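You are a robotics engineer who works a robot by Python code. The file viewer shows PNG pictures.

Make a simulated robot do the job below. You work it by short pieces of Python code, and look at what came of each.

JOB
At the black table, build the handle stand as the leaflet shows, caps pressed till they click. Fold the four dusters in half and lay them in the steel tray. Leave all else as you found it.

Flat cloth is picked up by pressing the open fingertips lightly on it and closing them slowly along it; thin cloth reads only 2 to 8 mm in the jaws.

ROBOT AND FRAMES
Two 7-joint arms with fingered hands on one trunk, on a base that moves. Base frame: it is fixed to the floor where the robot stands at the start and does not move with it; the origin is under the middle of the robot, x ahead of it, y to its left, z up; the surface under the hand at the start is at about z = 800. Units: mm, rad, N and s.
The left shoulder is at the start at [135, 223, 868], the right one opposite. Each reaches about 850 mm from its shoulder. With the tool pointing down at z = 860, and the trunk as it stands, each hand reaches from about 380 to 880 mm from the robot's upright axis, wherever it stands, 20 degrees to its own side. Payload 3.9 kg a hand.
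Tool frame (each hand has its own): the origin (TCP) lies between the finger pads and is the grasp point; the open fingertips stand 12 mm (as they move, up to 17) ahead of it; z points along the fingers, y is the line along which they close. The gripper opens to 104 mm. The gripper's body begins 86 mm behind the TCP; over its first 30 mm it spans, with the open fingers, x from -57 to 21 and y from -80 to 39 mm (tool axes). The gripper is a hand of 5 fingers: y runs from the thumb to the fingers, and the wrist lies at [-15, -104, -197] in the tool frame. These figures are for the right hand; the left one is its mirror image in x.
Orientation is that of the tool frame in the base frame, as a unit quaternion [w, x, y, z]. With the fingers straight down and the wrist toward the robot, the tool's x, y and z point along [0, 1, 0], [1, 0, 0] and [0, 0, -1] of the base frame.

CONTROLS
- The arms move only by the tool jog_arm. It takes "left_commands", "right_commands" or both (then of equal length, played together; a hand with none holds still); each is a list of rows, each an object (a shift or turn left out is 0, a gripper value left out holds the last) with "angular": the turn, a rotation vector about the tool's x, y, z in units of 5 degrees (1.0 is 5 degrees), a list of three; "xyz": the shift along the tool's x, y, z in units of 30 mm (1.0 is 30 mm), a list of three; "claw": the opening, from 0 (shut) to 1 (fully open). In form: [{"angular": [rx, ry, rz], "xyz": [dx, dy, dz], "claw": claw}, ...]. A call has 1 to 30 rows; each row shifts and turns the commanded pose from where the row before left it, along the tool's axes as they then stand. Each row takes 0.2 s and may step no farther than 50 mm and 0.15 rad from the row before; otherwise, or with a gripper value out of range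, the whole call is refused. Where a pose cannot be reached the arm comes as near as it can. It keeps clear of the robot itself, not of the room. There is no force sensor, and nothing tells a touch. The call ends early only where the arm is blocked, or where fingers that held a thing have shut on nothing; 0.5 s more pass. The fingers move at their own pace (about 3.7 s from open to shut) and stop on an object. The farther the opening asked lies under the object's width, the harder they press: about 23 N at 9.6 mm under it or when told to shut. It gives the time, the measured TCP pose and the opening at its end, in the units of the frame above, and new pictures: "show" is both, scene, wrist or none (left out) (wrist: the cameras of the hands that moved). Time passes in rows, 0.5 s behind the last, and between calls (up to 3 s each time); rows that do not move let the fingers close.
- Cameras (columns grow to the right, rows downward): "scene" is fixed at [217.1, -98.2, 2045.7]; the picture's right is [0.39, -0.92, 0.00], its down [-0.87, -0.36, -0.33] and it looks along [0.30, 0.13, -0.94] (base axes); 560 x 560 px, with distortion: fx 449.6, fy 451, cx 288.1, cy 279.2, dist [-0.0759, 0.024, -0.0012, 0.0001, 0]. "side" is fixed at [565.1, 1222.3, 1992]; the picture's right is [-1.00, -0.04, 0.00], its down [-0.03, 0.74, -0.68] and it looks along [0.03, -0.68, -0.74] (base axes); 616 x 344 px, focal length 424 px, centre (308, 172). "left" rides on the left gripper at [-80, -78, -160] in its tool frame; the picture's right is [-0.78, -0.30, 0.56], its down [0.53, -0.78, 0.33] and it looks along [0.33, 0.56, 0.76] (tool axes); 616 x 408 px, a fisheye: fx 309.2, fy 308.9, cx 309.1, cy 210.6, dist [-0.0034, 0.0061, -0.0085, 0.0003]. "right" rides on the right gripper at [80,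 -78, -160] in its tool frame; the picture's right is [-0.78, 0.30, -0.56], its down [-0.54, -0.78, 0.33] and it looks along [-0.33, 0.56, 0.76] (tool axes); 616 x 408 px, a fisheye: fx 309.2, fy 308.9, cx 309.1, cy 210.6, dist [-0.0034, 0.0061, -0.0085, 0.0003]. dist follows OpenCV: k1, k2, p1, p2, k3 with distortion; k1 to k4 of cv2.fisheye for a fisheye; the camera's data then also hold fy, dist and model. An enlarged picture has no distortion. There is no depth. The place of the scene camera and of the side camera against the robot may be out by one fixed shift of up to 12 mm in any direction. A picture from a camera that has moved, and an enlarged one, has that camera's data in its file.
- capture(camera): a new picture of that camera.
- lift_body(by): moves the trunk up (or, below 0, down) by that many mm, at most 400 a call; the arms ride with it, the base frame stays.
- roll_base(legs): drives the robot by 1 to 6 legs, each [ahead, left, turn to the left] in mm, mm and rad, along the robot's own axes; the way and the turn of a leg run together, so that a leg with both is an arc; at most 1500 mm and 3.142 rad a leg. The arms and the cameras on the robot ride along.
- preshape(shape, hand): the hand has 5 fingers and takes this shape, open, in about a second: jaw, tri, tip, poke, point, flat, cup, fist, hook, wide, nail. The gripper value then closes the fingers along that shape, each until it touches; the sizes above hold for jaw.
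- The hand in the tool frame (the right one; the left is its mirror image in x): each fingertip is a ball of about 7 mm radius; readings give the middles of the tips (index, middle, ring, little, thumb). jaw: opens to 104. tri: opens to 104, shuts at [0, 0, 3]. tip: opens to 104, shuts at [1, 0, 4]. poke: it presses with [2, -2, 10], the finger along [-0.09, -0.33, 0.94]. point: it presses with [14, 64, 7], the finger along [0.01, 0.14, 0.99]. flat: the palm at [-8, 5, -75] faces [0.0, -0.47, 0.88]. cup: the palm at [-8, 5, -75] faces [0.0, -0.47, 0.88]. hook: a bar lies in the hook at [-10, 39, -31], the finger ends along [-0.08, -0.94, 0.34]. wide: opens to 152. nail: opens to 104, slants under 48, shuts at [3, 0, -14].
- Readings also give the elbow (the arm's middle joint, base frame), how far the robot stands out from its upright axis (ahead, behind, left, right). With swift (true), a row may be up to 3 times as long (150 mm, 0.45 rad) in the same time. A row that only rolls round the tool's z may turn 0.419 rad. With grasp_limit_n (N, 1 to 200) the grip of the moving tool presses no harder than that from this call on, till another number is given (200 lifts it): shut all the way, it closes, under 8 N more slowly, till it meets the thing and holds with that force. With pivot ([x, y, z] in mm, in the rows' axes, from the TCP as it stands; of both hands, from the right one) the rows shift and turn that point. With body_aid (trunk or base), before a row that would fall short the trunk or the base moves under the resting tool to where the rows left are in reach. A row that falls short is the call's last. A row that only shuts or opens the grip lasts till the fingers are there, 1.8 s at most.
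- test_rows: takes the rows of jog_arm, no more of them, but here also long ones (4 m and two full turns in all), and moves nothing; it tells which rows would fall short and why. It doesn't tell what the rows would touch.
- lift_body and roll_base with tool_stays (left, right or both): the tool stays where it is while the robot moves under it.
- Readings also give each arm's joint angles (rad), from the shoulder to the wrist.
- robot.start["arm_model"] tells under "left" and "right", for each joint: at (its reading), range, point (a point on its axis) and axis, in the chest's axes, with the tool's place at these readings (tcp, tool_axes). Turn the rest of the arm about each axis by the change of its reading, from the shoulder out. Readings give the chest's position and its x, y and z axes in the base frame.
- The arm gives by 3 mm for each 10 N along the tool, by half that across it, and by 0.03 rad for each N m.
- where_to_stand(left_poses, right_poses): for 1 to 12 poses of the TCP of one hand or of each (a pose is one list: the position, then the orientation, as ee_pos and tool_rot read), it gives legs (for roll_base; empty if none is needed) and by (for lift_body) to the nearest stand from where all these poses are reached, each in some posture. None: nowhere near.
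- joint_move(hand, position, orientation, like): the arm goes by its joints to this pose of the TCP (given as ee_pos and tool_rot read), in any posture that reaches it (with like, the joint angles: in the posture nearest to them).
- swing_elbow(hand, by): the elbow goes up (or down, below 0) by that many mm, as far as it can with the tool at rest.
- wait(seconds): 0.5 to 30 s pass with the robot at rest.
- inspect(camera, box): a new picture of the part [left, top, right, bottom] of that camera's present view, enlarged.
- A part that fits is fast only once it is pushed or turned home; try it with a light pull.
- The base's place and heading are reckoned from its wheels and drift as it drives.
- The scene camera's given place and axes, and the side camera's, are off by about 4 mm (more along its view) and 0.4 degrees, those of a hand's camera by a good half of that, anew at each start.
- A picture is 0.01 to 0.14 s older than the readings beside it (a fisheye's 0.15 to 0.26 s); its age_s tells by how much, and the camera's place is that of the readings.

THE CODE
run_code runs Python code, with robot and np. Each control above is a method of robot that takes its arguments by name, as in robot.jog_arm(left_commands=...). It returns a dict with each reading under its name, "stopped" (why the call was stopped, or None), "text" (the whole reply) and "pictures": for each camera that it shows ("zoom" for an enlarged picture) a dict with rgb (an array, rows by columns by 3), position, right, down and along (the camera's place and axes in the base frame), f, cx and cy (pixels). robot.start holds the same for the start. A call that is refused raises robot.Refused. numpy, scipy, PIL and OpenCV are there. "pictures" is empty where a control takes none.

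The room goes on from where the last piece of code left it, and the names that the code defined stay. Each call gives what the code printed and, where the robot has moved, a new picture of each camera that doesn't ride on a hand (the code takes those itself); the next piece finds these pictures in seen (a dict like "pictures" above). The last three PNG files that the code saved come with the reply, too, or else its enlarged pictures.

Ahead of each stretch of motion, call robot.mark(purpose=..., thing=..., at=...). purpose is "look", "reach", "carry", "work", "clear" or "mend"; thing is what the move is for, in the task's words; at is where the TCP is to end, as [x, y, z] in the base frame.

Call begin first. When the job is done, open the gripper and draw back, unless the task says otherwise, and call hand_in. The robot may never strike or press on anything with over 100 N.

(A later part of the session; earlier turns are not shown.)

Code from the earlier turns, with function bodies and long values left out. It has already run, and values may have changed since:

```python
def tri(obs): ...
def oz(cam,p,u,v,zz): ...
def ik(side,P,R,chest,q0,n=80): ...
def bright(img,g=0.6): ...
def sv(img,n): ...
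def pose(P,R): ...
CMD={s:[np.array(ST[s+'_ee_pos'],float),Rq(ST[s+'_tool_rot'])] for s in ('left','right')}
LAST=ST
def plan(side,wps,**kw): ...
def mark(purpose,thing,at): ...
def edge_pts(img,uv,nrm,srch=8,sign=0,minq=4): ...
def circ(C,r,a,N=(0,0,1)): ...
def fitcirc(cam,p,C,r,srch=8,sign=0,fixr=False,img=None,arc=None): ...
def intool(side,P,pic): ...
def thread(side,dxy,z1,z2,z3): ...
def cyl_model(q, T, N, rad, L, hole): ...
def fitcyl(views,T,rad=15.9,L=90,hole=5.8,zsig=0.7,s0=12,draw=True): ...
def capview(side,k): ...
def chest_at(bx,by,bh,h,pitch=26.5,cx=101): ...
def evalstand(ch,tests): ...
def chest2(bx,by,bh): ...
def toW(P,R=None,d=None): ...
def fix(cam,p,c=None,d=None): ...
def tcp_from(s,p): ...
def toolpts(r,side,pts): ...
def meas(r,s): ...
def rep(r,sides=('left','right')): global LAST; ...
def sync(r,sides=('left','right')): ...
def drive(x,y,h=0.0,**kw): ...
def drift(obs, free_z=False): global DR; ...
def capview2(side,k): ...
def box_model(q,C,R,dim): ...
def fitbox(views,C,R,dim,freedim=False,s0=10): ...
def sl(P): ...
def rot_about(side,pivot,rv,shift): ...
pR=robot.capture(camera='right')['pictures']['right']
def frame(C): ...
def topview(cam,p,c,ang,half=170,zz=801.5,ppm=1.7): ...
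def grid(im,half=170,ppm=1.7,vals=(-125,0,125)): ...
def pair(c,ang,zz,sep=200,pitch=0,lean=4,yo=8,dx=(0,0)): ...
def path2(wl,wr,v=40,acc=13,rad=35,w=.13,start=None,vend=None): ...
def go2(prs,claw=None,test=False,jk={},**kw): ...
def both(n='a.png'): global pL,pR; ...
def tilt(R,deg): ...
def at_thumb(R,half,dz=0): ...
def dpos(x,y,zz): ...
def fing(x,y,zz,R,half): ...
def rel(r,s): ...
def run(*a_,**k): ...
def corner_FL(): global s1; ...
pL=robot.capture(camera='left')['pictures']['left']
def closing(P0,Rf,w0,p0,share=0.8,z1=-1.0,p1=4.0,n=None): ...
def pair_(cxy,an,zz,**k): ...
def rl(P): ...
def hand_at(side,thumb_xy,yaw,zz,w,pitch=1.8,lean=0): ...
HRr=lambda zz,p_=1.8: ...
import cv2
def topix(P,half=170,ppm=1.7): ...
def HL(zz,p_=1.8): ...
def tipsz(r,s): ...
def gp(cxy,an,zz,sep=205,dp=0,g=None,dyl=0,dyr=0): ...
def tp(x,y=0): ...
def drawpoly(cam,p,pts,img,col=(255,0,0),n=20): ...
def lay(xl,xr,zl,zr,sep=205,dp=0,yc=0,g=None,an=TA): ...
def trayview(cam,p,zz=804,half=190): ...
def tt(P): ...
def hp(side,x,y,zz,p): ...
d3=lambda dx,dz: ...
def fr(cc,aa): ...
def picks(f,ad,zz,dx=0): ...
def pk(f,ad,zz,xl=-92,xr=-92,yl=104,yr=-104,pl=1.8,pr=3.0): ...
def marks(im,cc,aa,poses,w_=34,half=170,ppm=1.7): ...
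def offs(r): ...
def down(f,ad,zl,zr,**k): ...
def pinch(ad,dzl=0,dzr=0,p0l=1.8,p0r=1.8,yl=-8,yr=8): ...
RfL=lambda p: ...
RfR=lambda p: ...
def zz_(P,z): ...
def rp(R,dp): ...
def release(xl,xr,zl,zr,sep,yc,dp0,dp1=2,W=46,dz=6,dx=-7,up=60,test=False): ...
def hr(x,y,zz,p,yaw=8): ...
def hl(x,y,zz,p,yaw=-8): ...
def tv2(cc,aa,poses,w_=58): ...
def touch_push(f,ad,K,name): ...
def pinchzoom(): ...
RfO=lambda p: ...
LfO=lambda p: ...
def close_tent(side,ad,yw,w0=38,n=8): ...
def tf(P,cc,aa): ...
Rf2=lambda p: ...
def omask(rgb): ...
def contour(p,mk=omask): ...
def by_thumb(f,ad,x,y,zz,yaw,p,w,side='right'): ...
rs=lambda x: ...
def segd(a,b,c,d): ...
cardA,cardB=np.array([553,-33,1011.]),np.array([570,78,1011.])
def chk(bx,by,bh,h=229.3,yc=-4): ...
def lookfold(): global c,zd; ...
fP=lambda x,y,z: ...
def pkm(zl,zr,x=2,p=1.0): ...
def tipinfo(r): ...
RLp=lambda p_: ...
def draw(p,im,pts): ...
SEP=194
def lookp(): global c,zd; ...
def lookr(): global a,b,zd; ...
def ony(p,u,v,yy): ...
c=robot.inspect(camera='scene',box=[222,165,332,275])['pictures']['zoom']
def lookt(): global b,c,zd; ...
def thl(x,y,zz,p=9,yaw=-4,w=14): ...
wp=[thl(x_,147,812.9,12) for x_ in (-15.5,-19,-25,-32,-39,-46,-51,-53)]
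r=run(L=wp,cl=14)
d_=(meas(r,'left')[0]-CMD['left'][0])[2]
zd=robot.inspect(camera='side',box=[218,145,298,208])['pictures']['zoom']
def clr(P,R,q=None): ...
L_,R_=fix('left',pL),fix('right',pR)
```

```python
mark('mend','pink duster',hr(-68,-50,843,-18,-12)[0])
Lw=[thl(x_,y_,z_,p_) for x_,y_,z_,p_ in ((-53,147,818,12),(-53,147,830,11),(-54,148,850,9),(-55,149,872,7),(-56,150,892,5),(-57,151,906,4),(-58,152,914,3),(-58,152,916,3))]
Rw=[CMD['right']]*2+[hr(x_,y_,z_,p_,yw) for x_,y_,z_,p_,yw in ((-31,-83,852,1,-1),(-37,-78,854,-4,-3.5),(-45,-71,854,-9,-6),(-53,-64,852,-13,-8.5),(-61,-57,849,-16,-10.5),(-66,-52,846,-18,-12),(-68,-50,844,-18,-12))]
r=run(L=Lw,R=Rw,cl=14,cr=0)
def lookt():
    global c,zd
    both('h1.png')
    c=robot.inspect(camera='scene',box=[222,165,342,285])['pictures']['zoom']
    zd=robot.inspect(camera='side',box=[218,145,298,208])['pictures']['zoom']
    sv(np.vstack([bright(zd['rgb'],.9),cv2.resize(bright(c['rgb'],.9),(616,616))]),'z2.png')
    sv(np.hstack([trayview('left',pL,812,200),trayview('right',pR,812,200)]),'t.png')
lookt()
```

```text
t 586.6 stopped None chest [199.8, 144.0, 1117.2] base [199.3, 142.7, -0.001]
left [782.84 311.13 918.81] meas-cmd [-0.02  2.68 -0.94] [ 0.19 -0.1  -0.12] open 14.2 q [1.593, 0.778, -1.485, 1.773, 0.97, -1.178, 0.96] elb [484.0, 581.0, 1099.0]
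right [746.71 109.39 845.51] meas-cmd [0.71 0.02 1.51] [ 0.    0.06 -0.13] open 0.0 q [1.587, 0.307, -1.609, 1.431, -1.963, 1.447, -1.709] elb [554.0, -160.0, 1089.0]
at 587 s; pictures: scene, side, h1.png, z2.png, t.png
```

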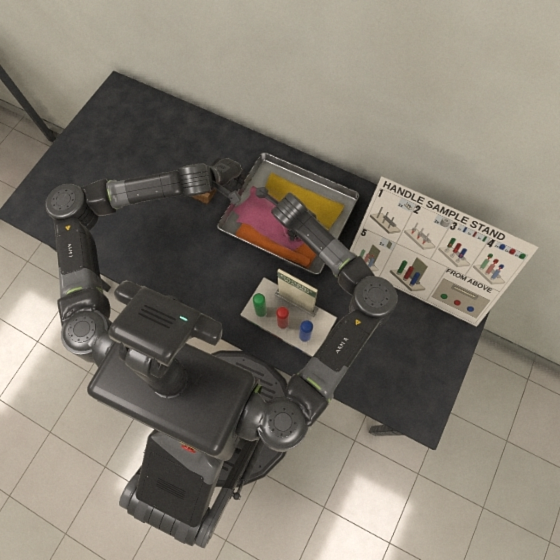

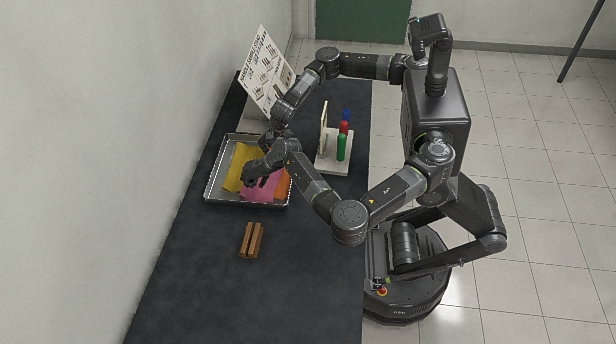

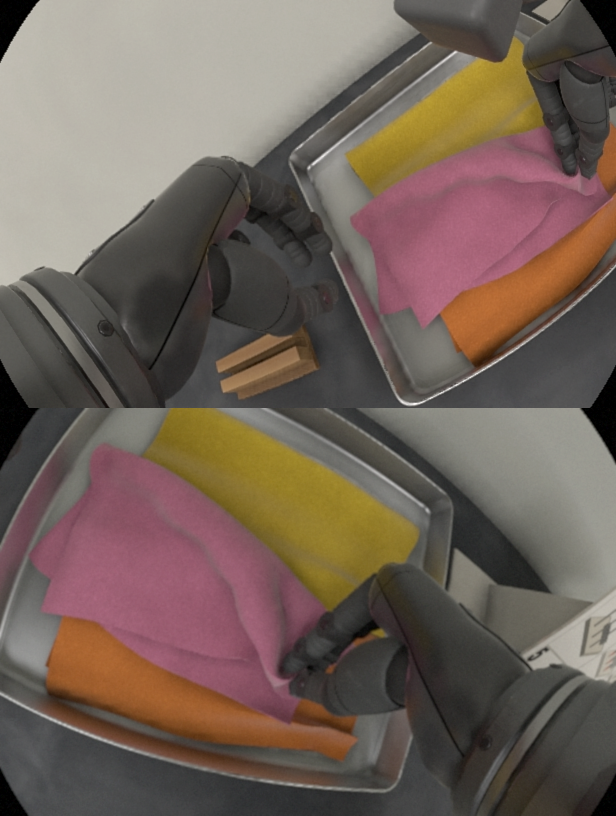

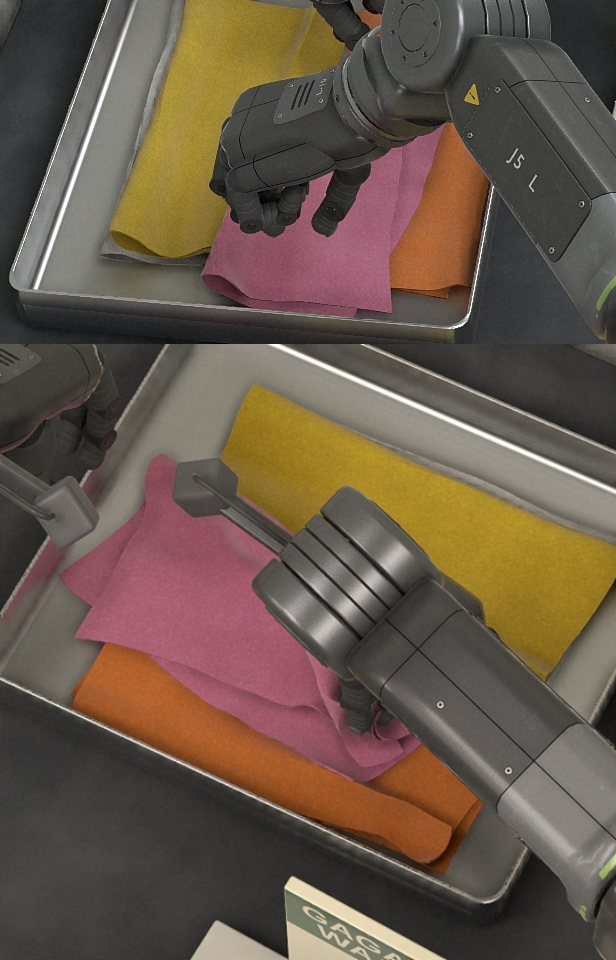

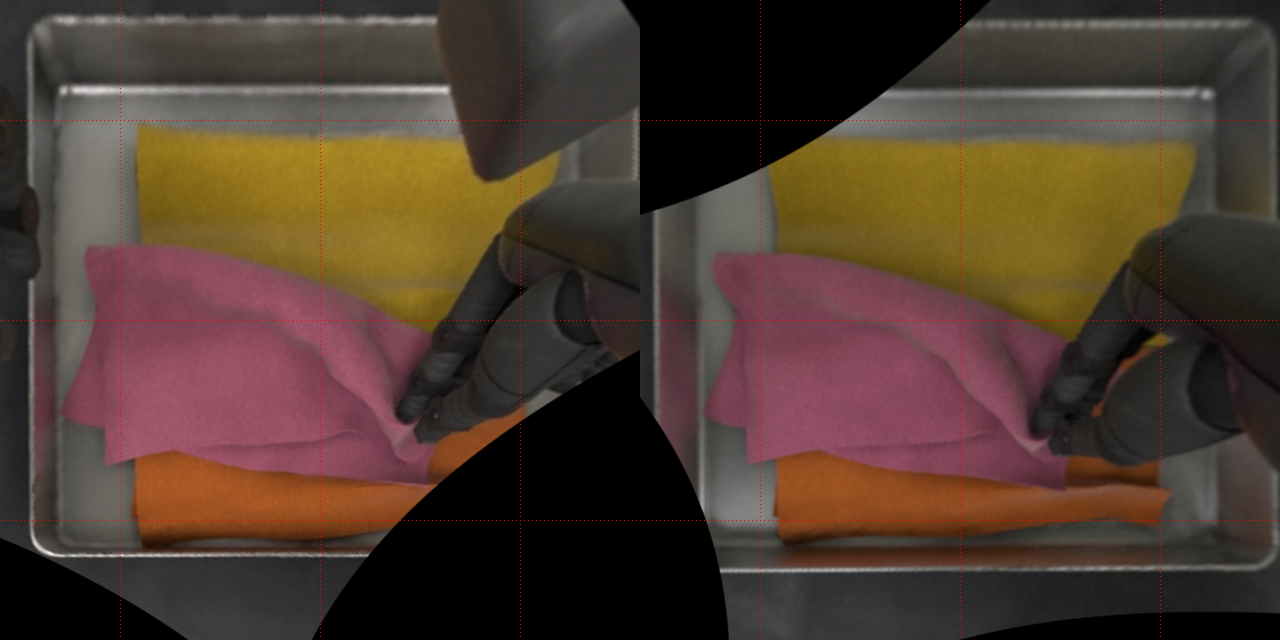

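```python
T2=lambda x,y,z_,p=22,w=80: thl(x,y,z_,p,-5,w)
mark('mend','pink duster',T2(-66,149,813)[0])
wp=[T2(-68,142,900,8,30),T2(-76,131,875,15,55),T2(-80,126,845,22,80)]
ps=plan('left',wp,v=14,acc=7,w=.06); n=len(ps); print(n)
run(L=ps,cl=80,test=True)
r=run(L=ps,cl=[min(80,14+6*i) for i in range(1,n)]+[80])
print([tt(t) for t in tipsz(r,'left')],offs(r),r['left_fingertips'][4])
both('h1.png'); sv(np.hstack([trayview('left',pL,808,200),trayview('right',pR,808,200)]),'t.png')
```

```text
7
every row is in reach
left fingertips at the last pose, as now bent (base frame): [[798.0, 270.0, 866.0], [801.0, 288.0, 866.0], [762.0, 310.0, 913.0], [759.0, 322.0, 919.0], [772.0, 283.0, 856.0]] rows 7
t 588.6 stopped None chest [199.7, 143.8, 1117.2] base [199.3, 142.7, -0.001]
left [787.19 281.42 864.61] meas-cmd [-0.31  2.07 -0.97] [-0.06  0.18 -0.02] open 78.5 q [1.344, 0.791, -1.506, 1.915, 0.326, -1.026, 1.311] elb [470.0, 585.0, 1039.0]
[array([  6. , 112. , 877.6]), array([  7. , 128.1, 878.2]), array([-79.6, 128.7, 844.1])] {'left': array([-0.31,  2.07, -0.97]), 'right': array([1.11, 0.22, 1.21])} [0.7, -46.8, 3.3]
at 589 s; pictures: scene, side, h1.png, t.png
```

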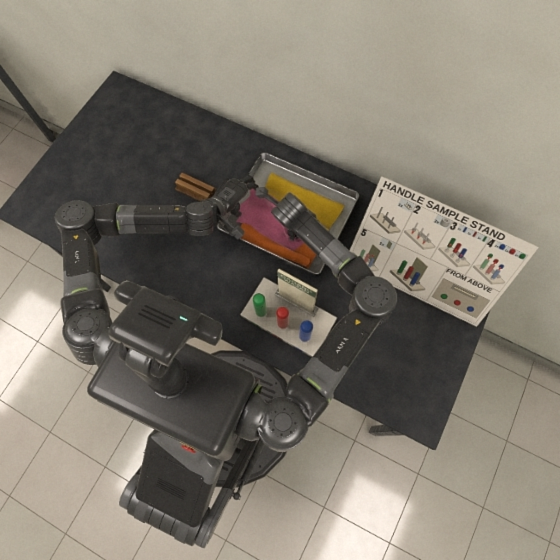

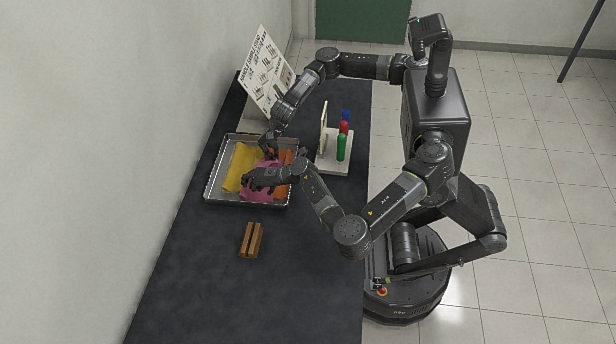

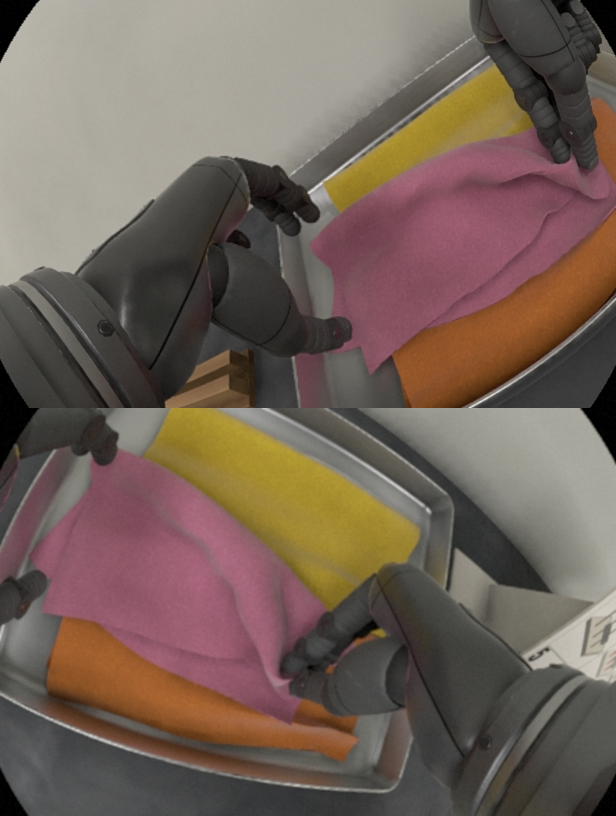

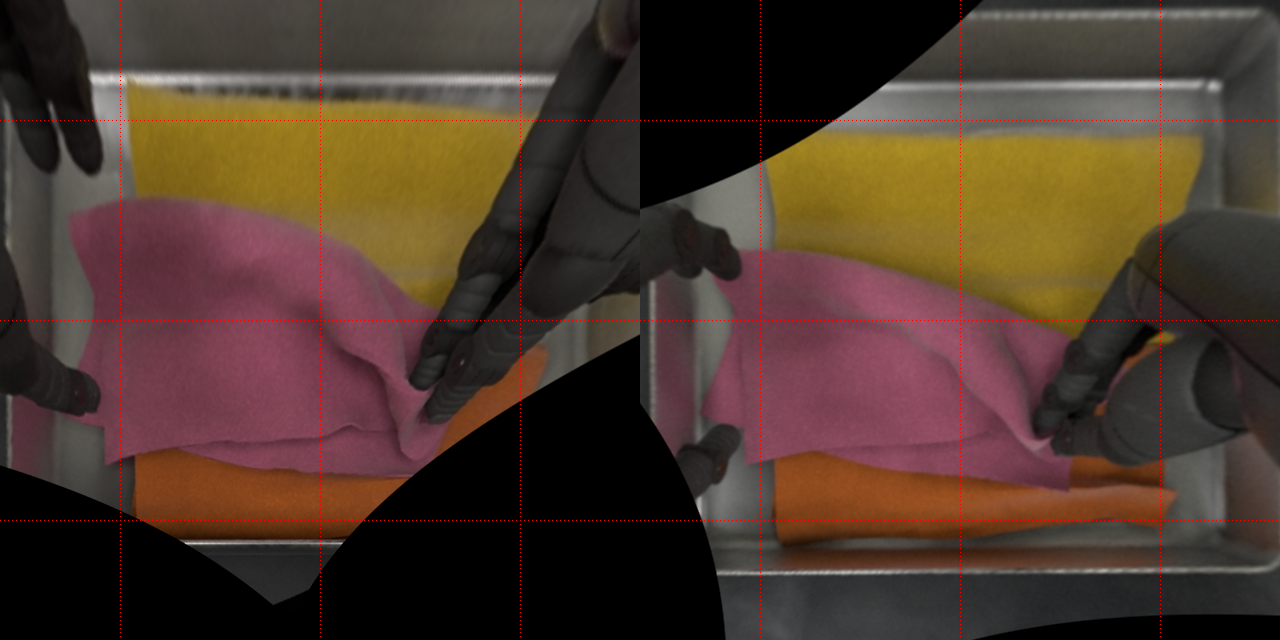

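```python
r=run(L=[T2(-80,125,z_) for z_ in (836,826,819,815.5,813.6)],cl=80)
d_=(meas(r,'left')[0]-CMD['left'][0])[2]; print('dz',d_,[tt(t) for t in tipsz(r,'left')])
z_=813.6+np.clip(d_-1.0,-1.5,2)
wp=[T2(x_,y_,z_) for x_,y_ in ((-80,126),(-80,130),(-80,136),(-79.5,142),(-78,146.5),(-74,148.5),(-69,149),(-66,149))]
r=run(L=wp,cl=80)
d_=(meas(r,'left')[0]-CMD['left'][0])[2]; print('dz',d_,[tt(t) for t in tipsz(r,'left')])
lookt()
```

```text
t 590.0 stopped None chest [199.4, 143.8, 1116.4] base [199.3, 142.7, -0.001]
left [786.89 280.42 835.61] meas-cmd [-0.55  2.07  1.43] [-0.11  0.26 -0.19] open 81.2 q [1.3, 0.777, -1.536, 1.88, 0.255, -0.991, 1.356] elb [470.0, 581.0, 1026.0]
dz 1.4347729110722867 [array([  6.6, 110.2, 849.1]), array([  7.5, 126.8, 849.3]), array([-81. , 127.3, 815.1])]
t 592.2 stopped None chest [199.5, 143.9, 1116.3] base [199.3, 142.7, -0.001]
left [802.63 303.8  835.21] meas-cmd [-0.29  2.37  0.6 ] [-0.13  0.43 -0.04] open 83.5 q [1.321, 0.81, -1.545, 1.826, 0.291, -0.909, 1.323] elb [464.0, 589.0, 1033.0]
dz 0.6000000000000227 [array([ 21. , 134.7, 848.6]), array([ 21.7, 151.3, 848.8]), array([-67.5, 152.2, 813.3])]
at 592 s; pictures: scene, side, h1.png, z2.png, t.png
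```

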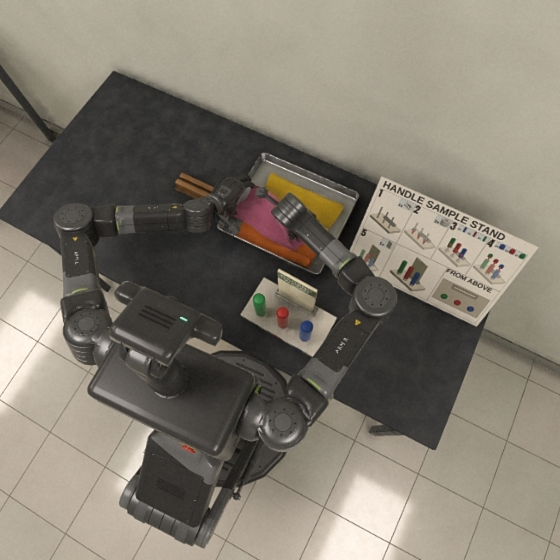

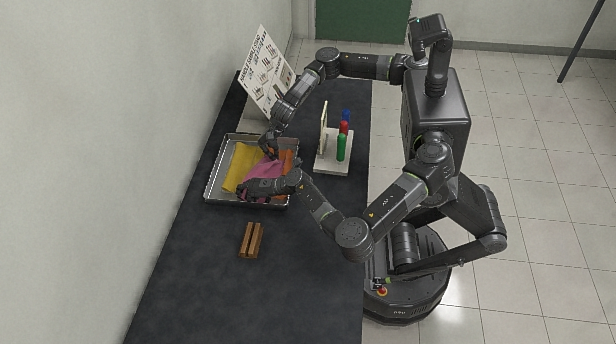

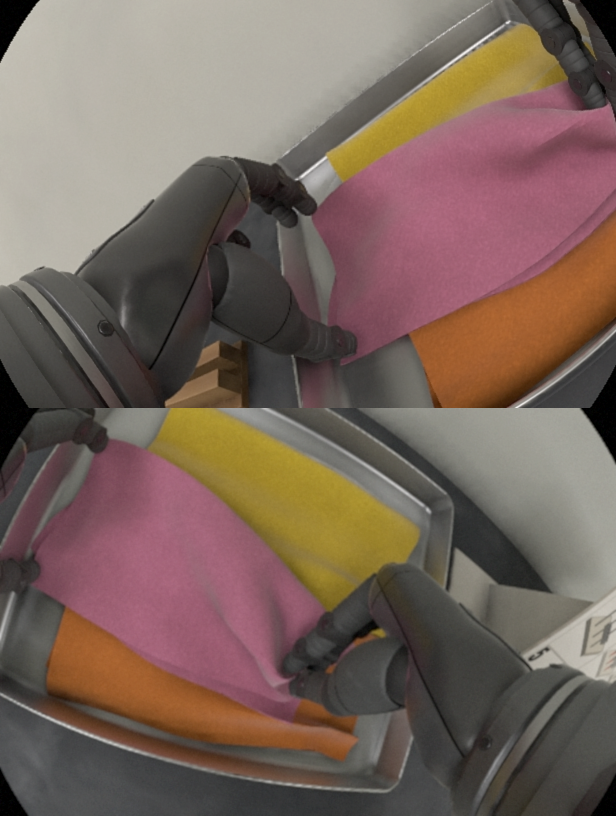

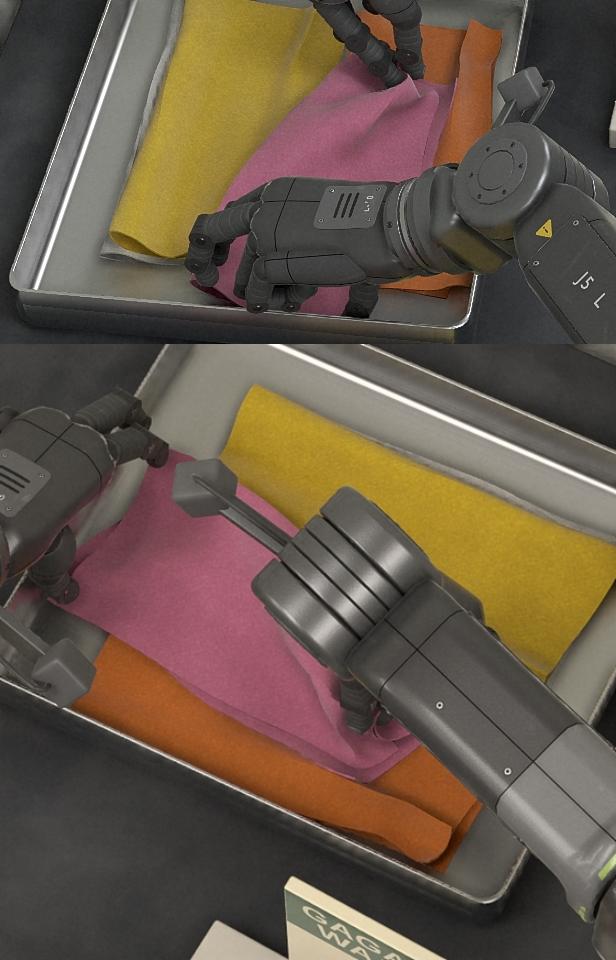

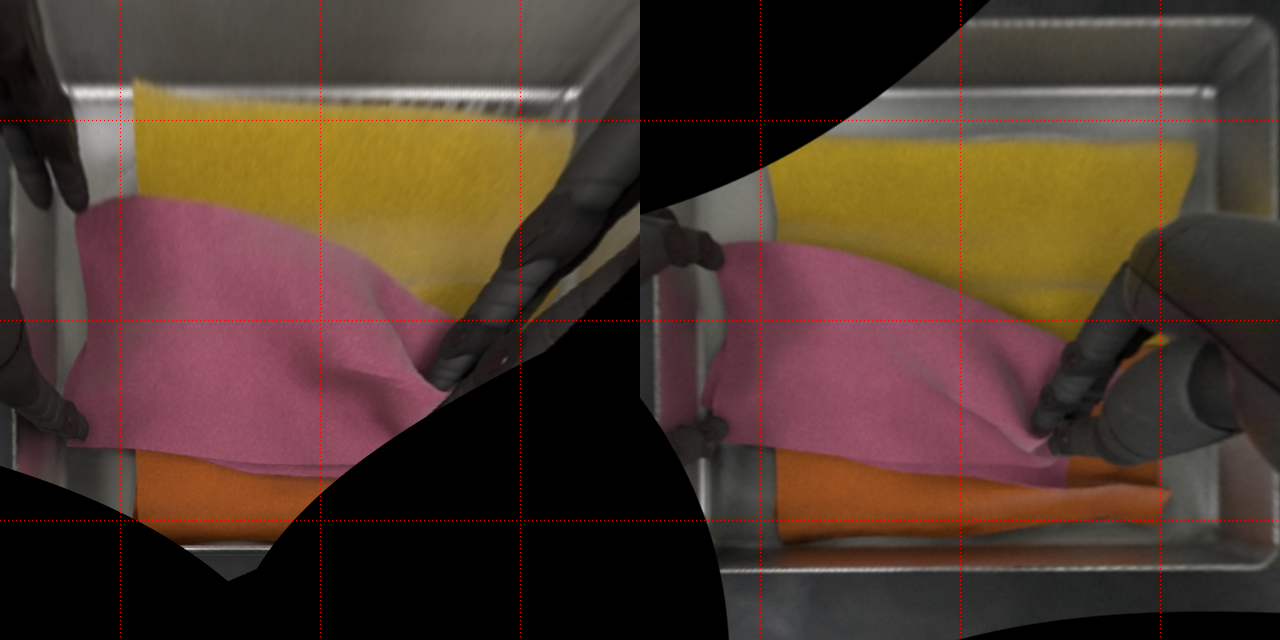

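```python
b=robot.inspect(camera='left',box=[295,275,395,385])['pictures']['zoom']
a=robot.inspect(camera='right',box=[0,110,90,210])['pictures']['zoom']
a2=robot.inspect(camera='right',box=[235,235,345,335])['pictures']['zoom']
c2=robot.inspect(camera='scene',box=[222,190,262,230])['pictures']['zoom']
sv(np.vstack([np.hstack([rs(b),rs(a)]),np.hstack([rs(c2),rs(a2)])]),'z1.png')
```

```text
at 592 s; pictures: z1.png
```

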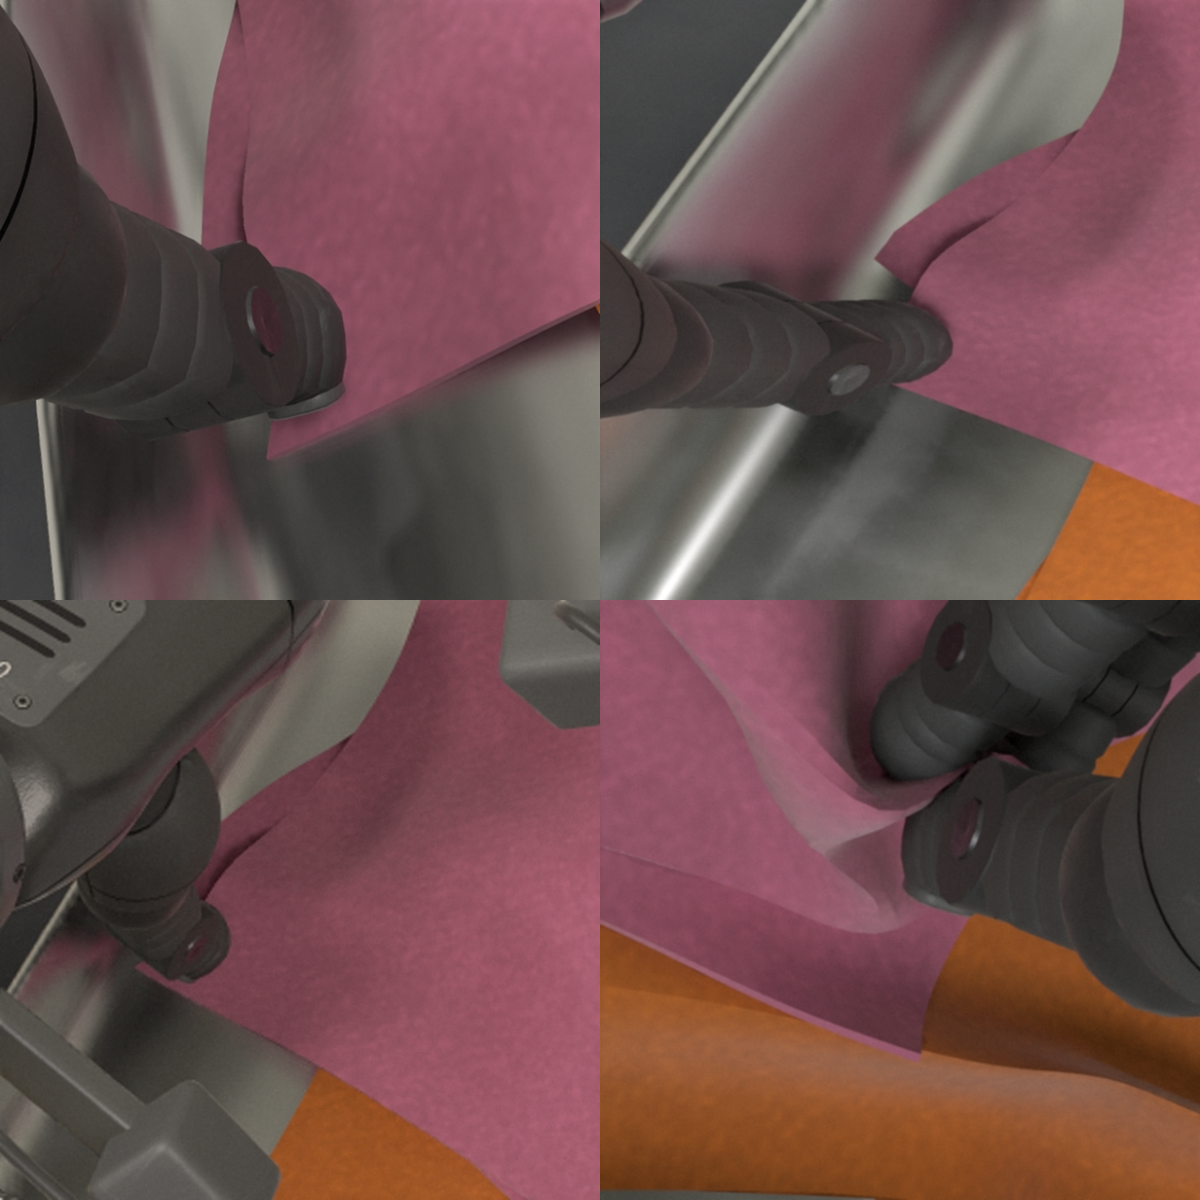

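```python
print(tt(oz('right',a,(875-600)*616/600,258*616/600,807)),tt(oz('left',b,268*616/600,459*616/600,807)))
zd=robot.inspect(camera='side',box=[256,146,288,168])['pictures']['zoom']
b=robot.inspect(camera='left',box=[530,70,616,200])['pictures']['zoom']
c2=robot.inspect(camera='scene',box=[276,226,312,262])['pictures']['zoom']
sv(np.hstack([rs(b),rs(c2)]),'z1.png'); sv(bright(zd['rgb'],.9),'z2.png')
```

```text
[-53.  164.5 807. ] [-76.1 161.1 807. ]
at 592 s; pictures: z1.png, z2.png
```

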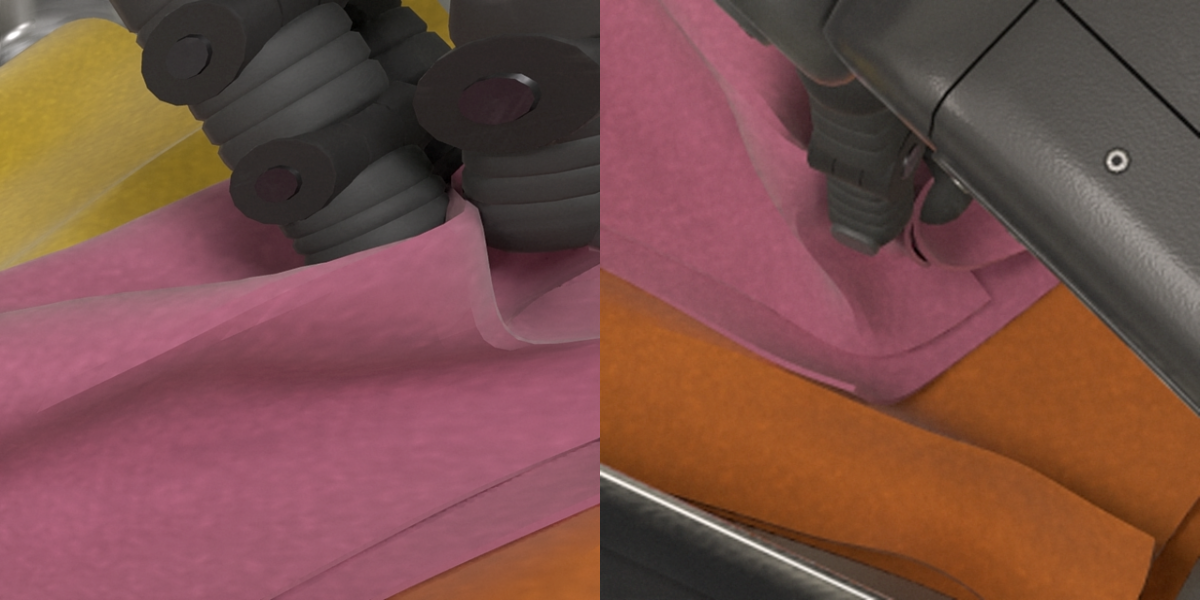

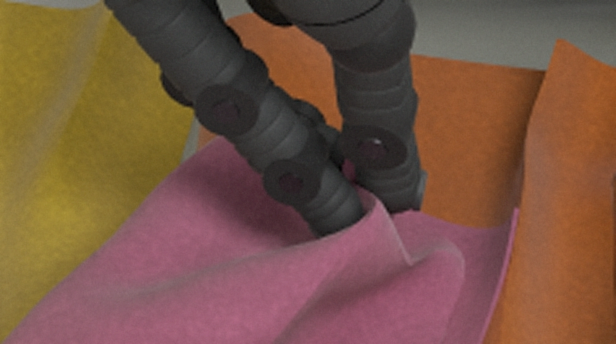

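```python
print(tt(oz('scene',c2,(990-600)*560/600,298*560/600,825)),clr(*hr(-76,-61,841,-24,-22)))
z_=CMD['left'][0][2]; zt=813.6+0.43
Lw=[T2(x_,149,zt) for x_ in (-65,-63,-61,-60,-60)]
Rw=[hr(x_,y_,z2,p_,yw) for x_,y_,z2,p_,yw in ((-69,-52,845,-19,-13.5),(-71,-55,845,-21,-16.5),(-73,-58,844,-22.5,-19),(-75,-60,842.5,-23.5,-21),(-76,-61,841,-24,-22))]
r=run(L=Lw,R=Rw,cl=80,cr=0)
lookt()
zd=robot.inspect(camera='side',box=[256,146,288,168])['pictures']['zoom']
a2=robot.inspect(camera='right',box=[225,235,345,345])['pictures']['zoom']
c2=robot.inspect(camera='scene',box=[276,226,312,262])['pictures']['zoom']
sv(np.hstack([rs(a2),rs(c2)]),'z1.png')
```

```text
[-81.2 -77.6 825. ] (np.float64(0.0), np.float64(0.62), 110, array([ 555., -159., 1116.]), array([ 717.,   92., 1064.]))
t 593.5 stopped None chest [199.9, 143.9, 1116.3] base [199.3, 142.7, -0.001]
left [807.93 303.59 834.71] meas-cmd [-0.98  2.53  0.1 ] [-0.05  0.34 -0.02] open 78.5 q [1.323, 0.801, -1.545, 1.805, 0.295, -0.897, 1.318] elb [466.0, 587.0, 1033.0]
right [738.29  99.   842.01] meas-cmd [0.97 0.11 1.01] [-0.08 -0.04  0.04] open 0.0 q [1.569, 0.321, -1.58, 1.396, -1.881, 1.508, -1.609] elb [553.0, -165.0, 1083.0]
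at 594 s; pictures: scene, side, z2.png, t.png, z1.png
```

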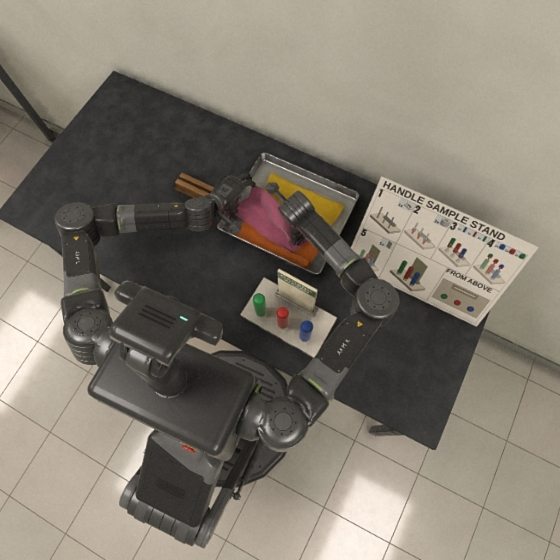

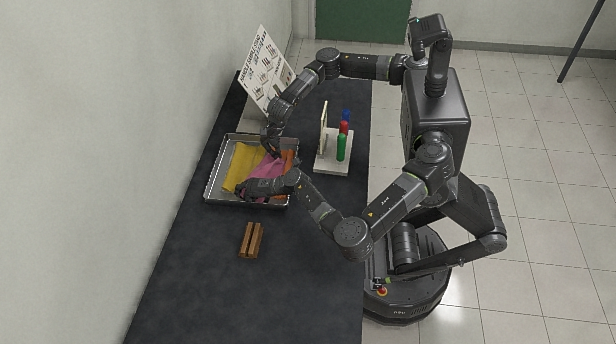

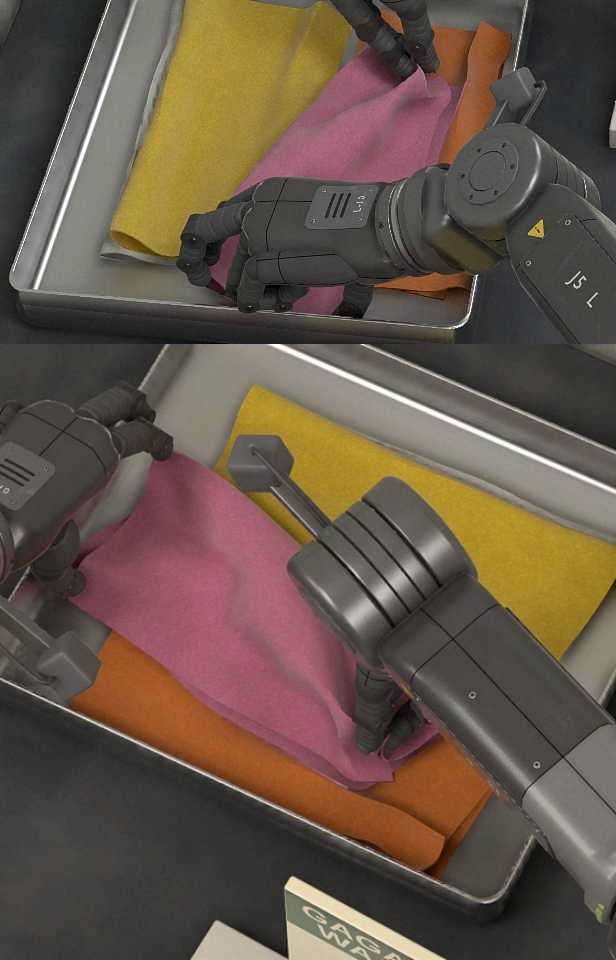

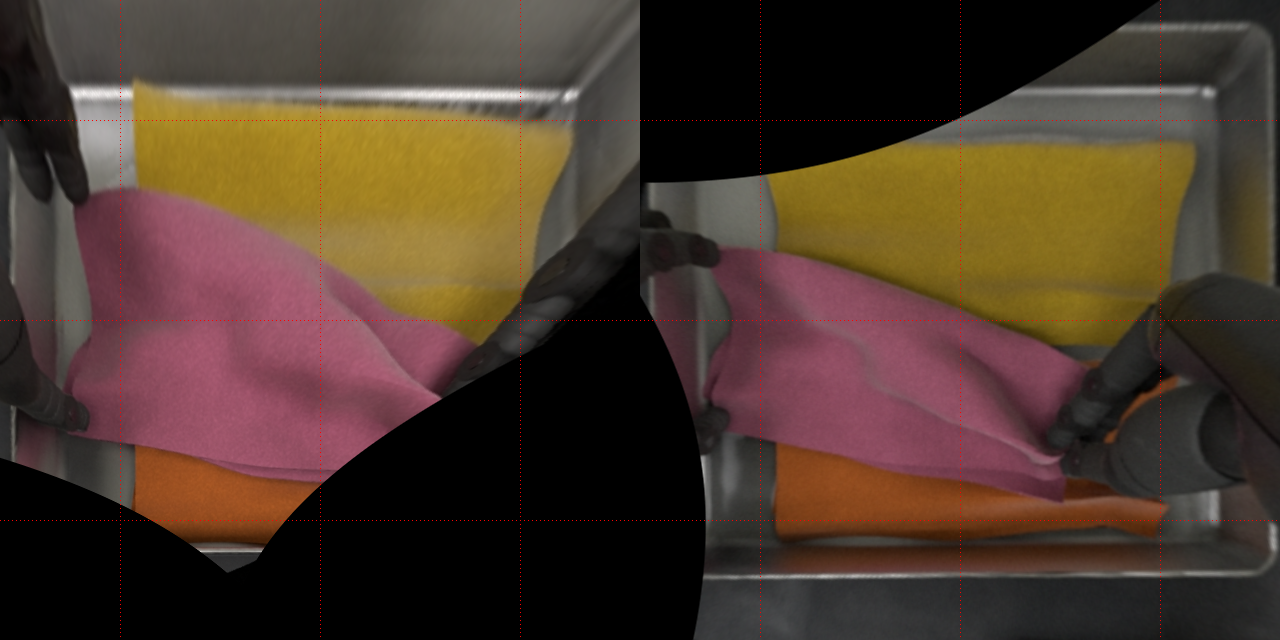

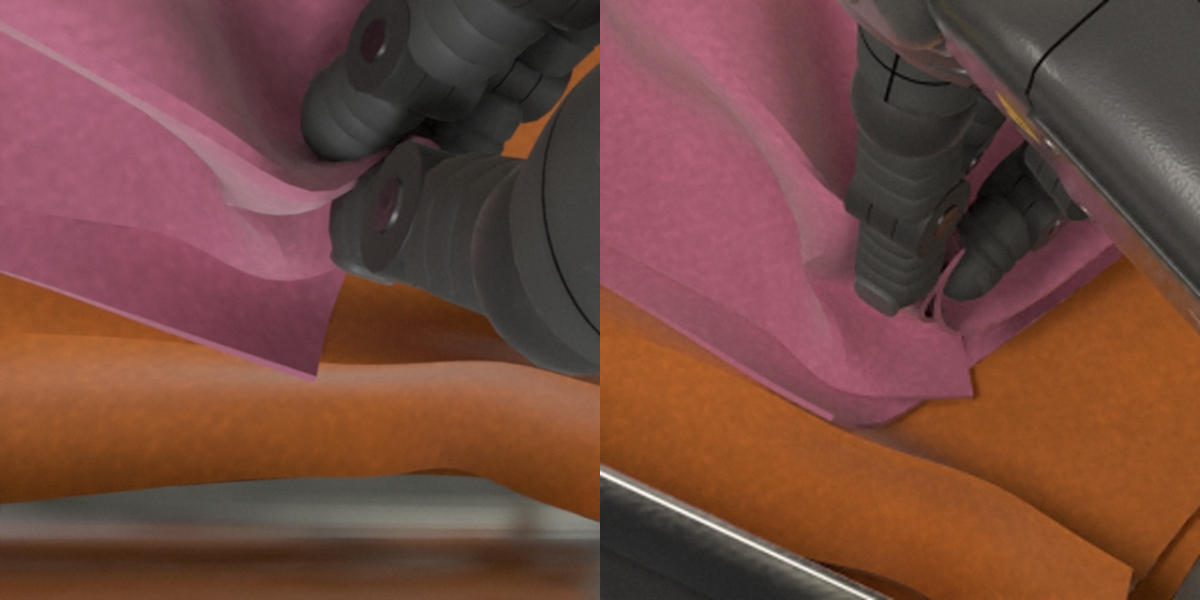

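```python
mark('clear','pink duster',hr(-80,-62,875,-20,-20)[0])
Rw=[hr(-76-0.9*i,-61,841+z2,-24,-22) for i,z2 in zip(range(1,8),(0.5,1.5,3,5,9,16,26))]
r=run(R=Rw,cr=[5,10,15,20,25,28,30])
if r['stopped']: print('stopped')
lookt()
a2=robot.inspect(camera='right',box=[195,205,355,365])['pictures']['zoom']
c2=robot.inspect(camera='scene',box=[272,220,316,264])['pictures']['zoom']
sv(np.hstack([rs(a2),rs(c2)]),'z1.png')
```

```text
t 595.5 stopped None chest [199.7, 143.8, 1116.3] base [199.3, 142.7, -0.001]
right [731.89  99.22 868.61] meas-cmd [ 0.86 -0.07  1.61] [-0.08 -0.04  0.04] open 29.4 q [1.611, 0.335, -1.557, 1.436, -1.85, 1.555, -1.593] elb [553.0, -169.0, 1097.0]
at 596 s; pictures: scene, side, z2.png, t.png, z1.png
```

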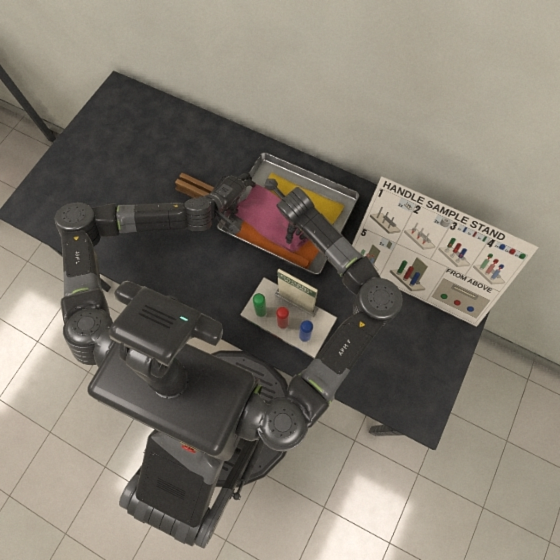

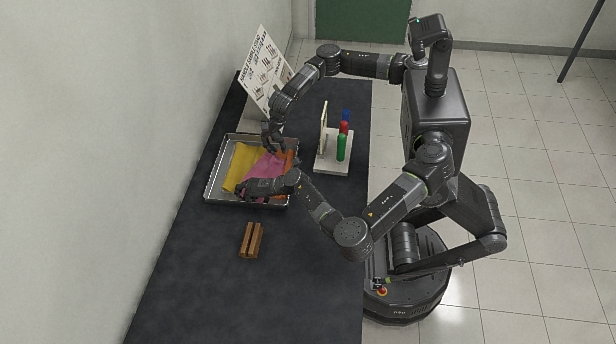

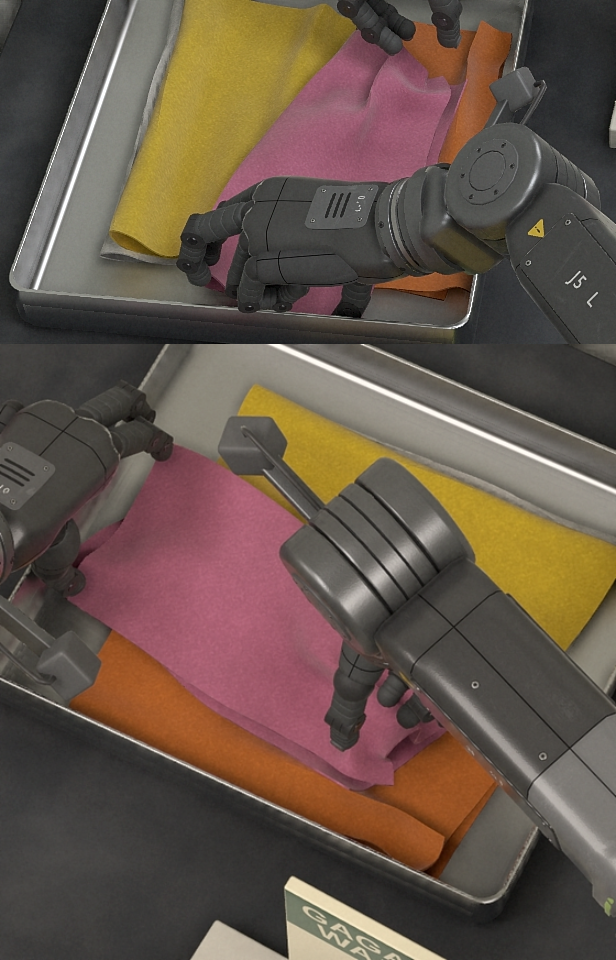

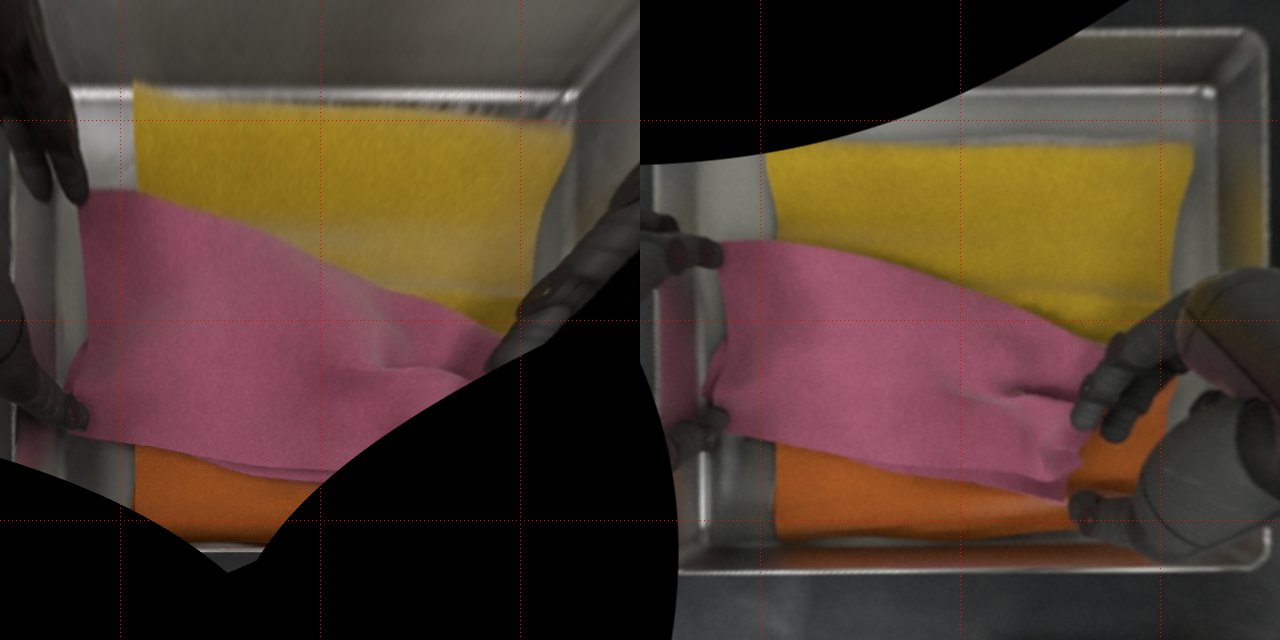

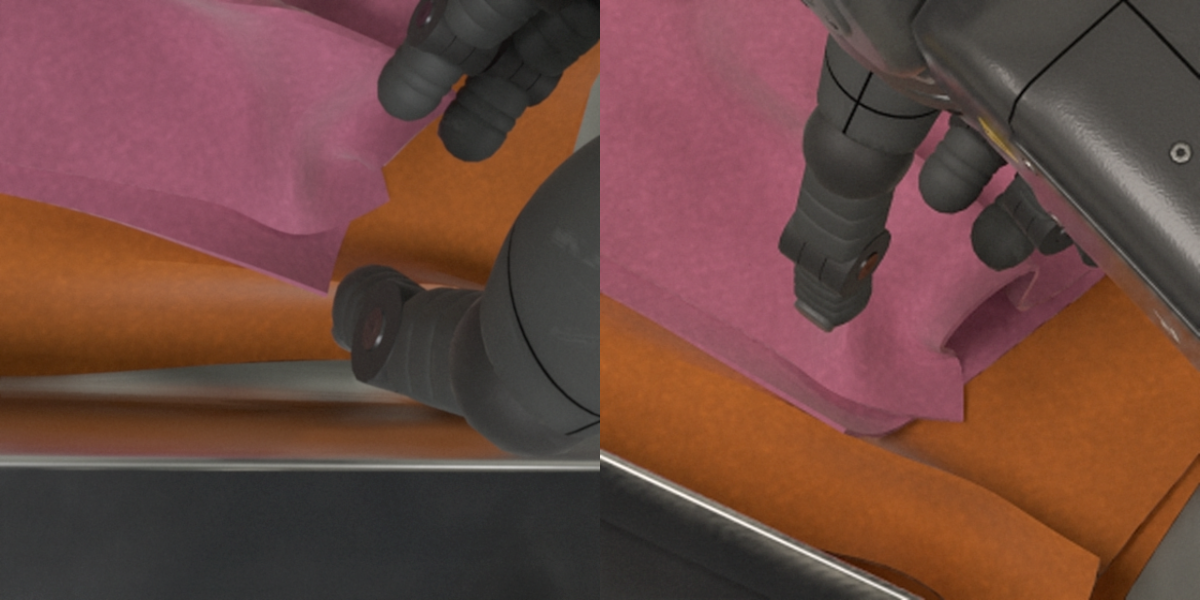

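```python
PL_,RL_=CMD['left']; PR,RR=CMD['right']
fin=lay(-70,-76,1100,1100,SEP+60,0,14)
prs=[dict(left=(PL_+[0,0,45],RL_),right=(PR+[3,-4,45],RR)),fin]
mark('clear','pink duster',fin['right'][0])
Lp,Rp=path2([p['left'] for p in prs],[p['right'] for p in prs],v=36,acc=8,rad=20)
run(L=Lp,R=Rp,cl=80,cr=80,test=True)
r=run(L=Lp,R=Rp,cl=80,cr=[30,30]+[min(80,30+6*i) for i in range(1,len(Rp)-1)])
both('h1.png')
b=robot.inspect(camera='left',box=[345,95,605,355])['pictures']['zoom']
a=robot.inspect(camera='right',box=[20,100,290,370])['pictures']['zoom']
zd=robot.inspect(camera='side',box=[210,140,300,210])['pictures']['zoom']; sv(bright(zd['rgb'],.9),'z2.png')
sv(np.hstack([trayview('left',b,815),trayview('right',a,815)]),'t.png')
sv(np.hstack([bright(b['rgb'],.9),bright(a['rgb'],.9)]),'z1.png')
```

```text
every row is in reach
left fingertips at the last pose, as now bent (base frame): [[798.0, 284.0, 1097.0], [801.0, 301.0, 1097.0], [748.0, 328.0, 1154.0], [748.0, 340.0, 1160.0], [707.0, 310.0, 1094.0]]
right fingertips at the last pose, as now bent (base frame): [[755.0, 57.0, 1098.0], [755.0, 40.0, 1098.0], [724.0, 22.0, 1156.0], [723.0, 10.0, 1162.0], [710.0, 47.0, 1096.0]] rows 12
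t 598.6 stopped None chest [199.2, 143.4, 1117.5] base [199.3, 142.7, -0.001]
left [ 755.22  301.98 1099.81] meas-cmd [-0.76  1.9  -0.19] [-0.22 -0.07 -0.05] open 80.9 q [1.92, 0.74, -1.354, 1.721, 1.314, -1.438, 0.806] elb [483.0, 572.0, 1184.0]
right [ 735.2    47.71 1101.41] meas-cmd [1.15 0.68 1.41] [-0.12 -0.32  0.12] open 79.5 q [1.972, 0.569, -1.4, 1.758, -1.895, 1.569, -2.007] elb [508.0, -240.0, 1205.0]
at 599 s; pictures: scene, side, z2.png, t.png, z1.png
```

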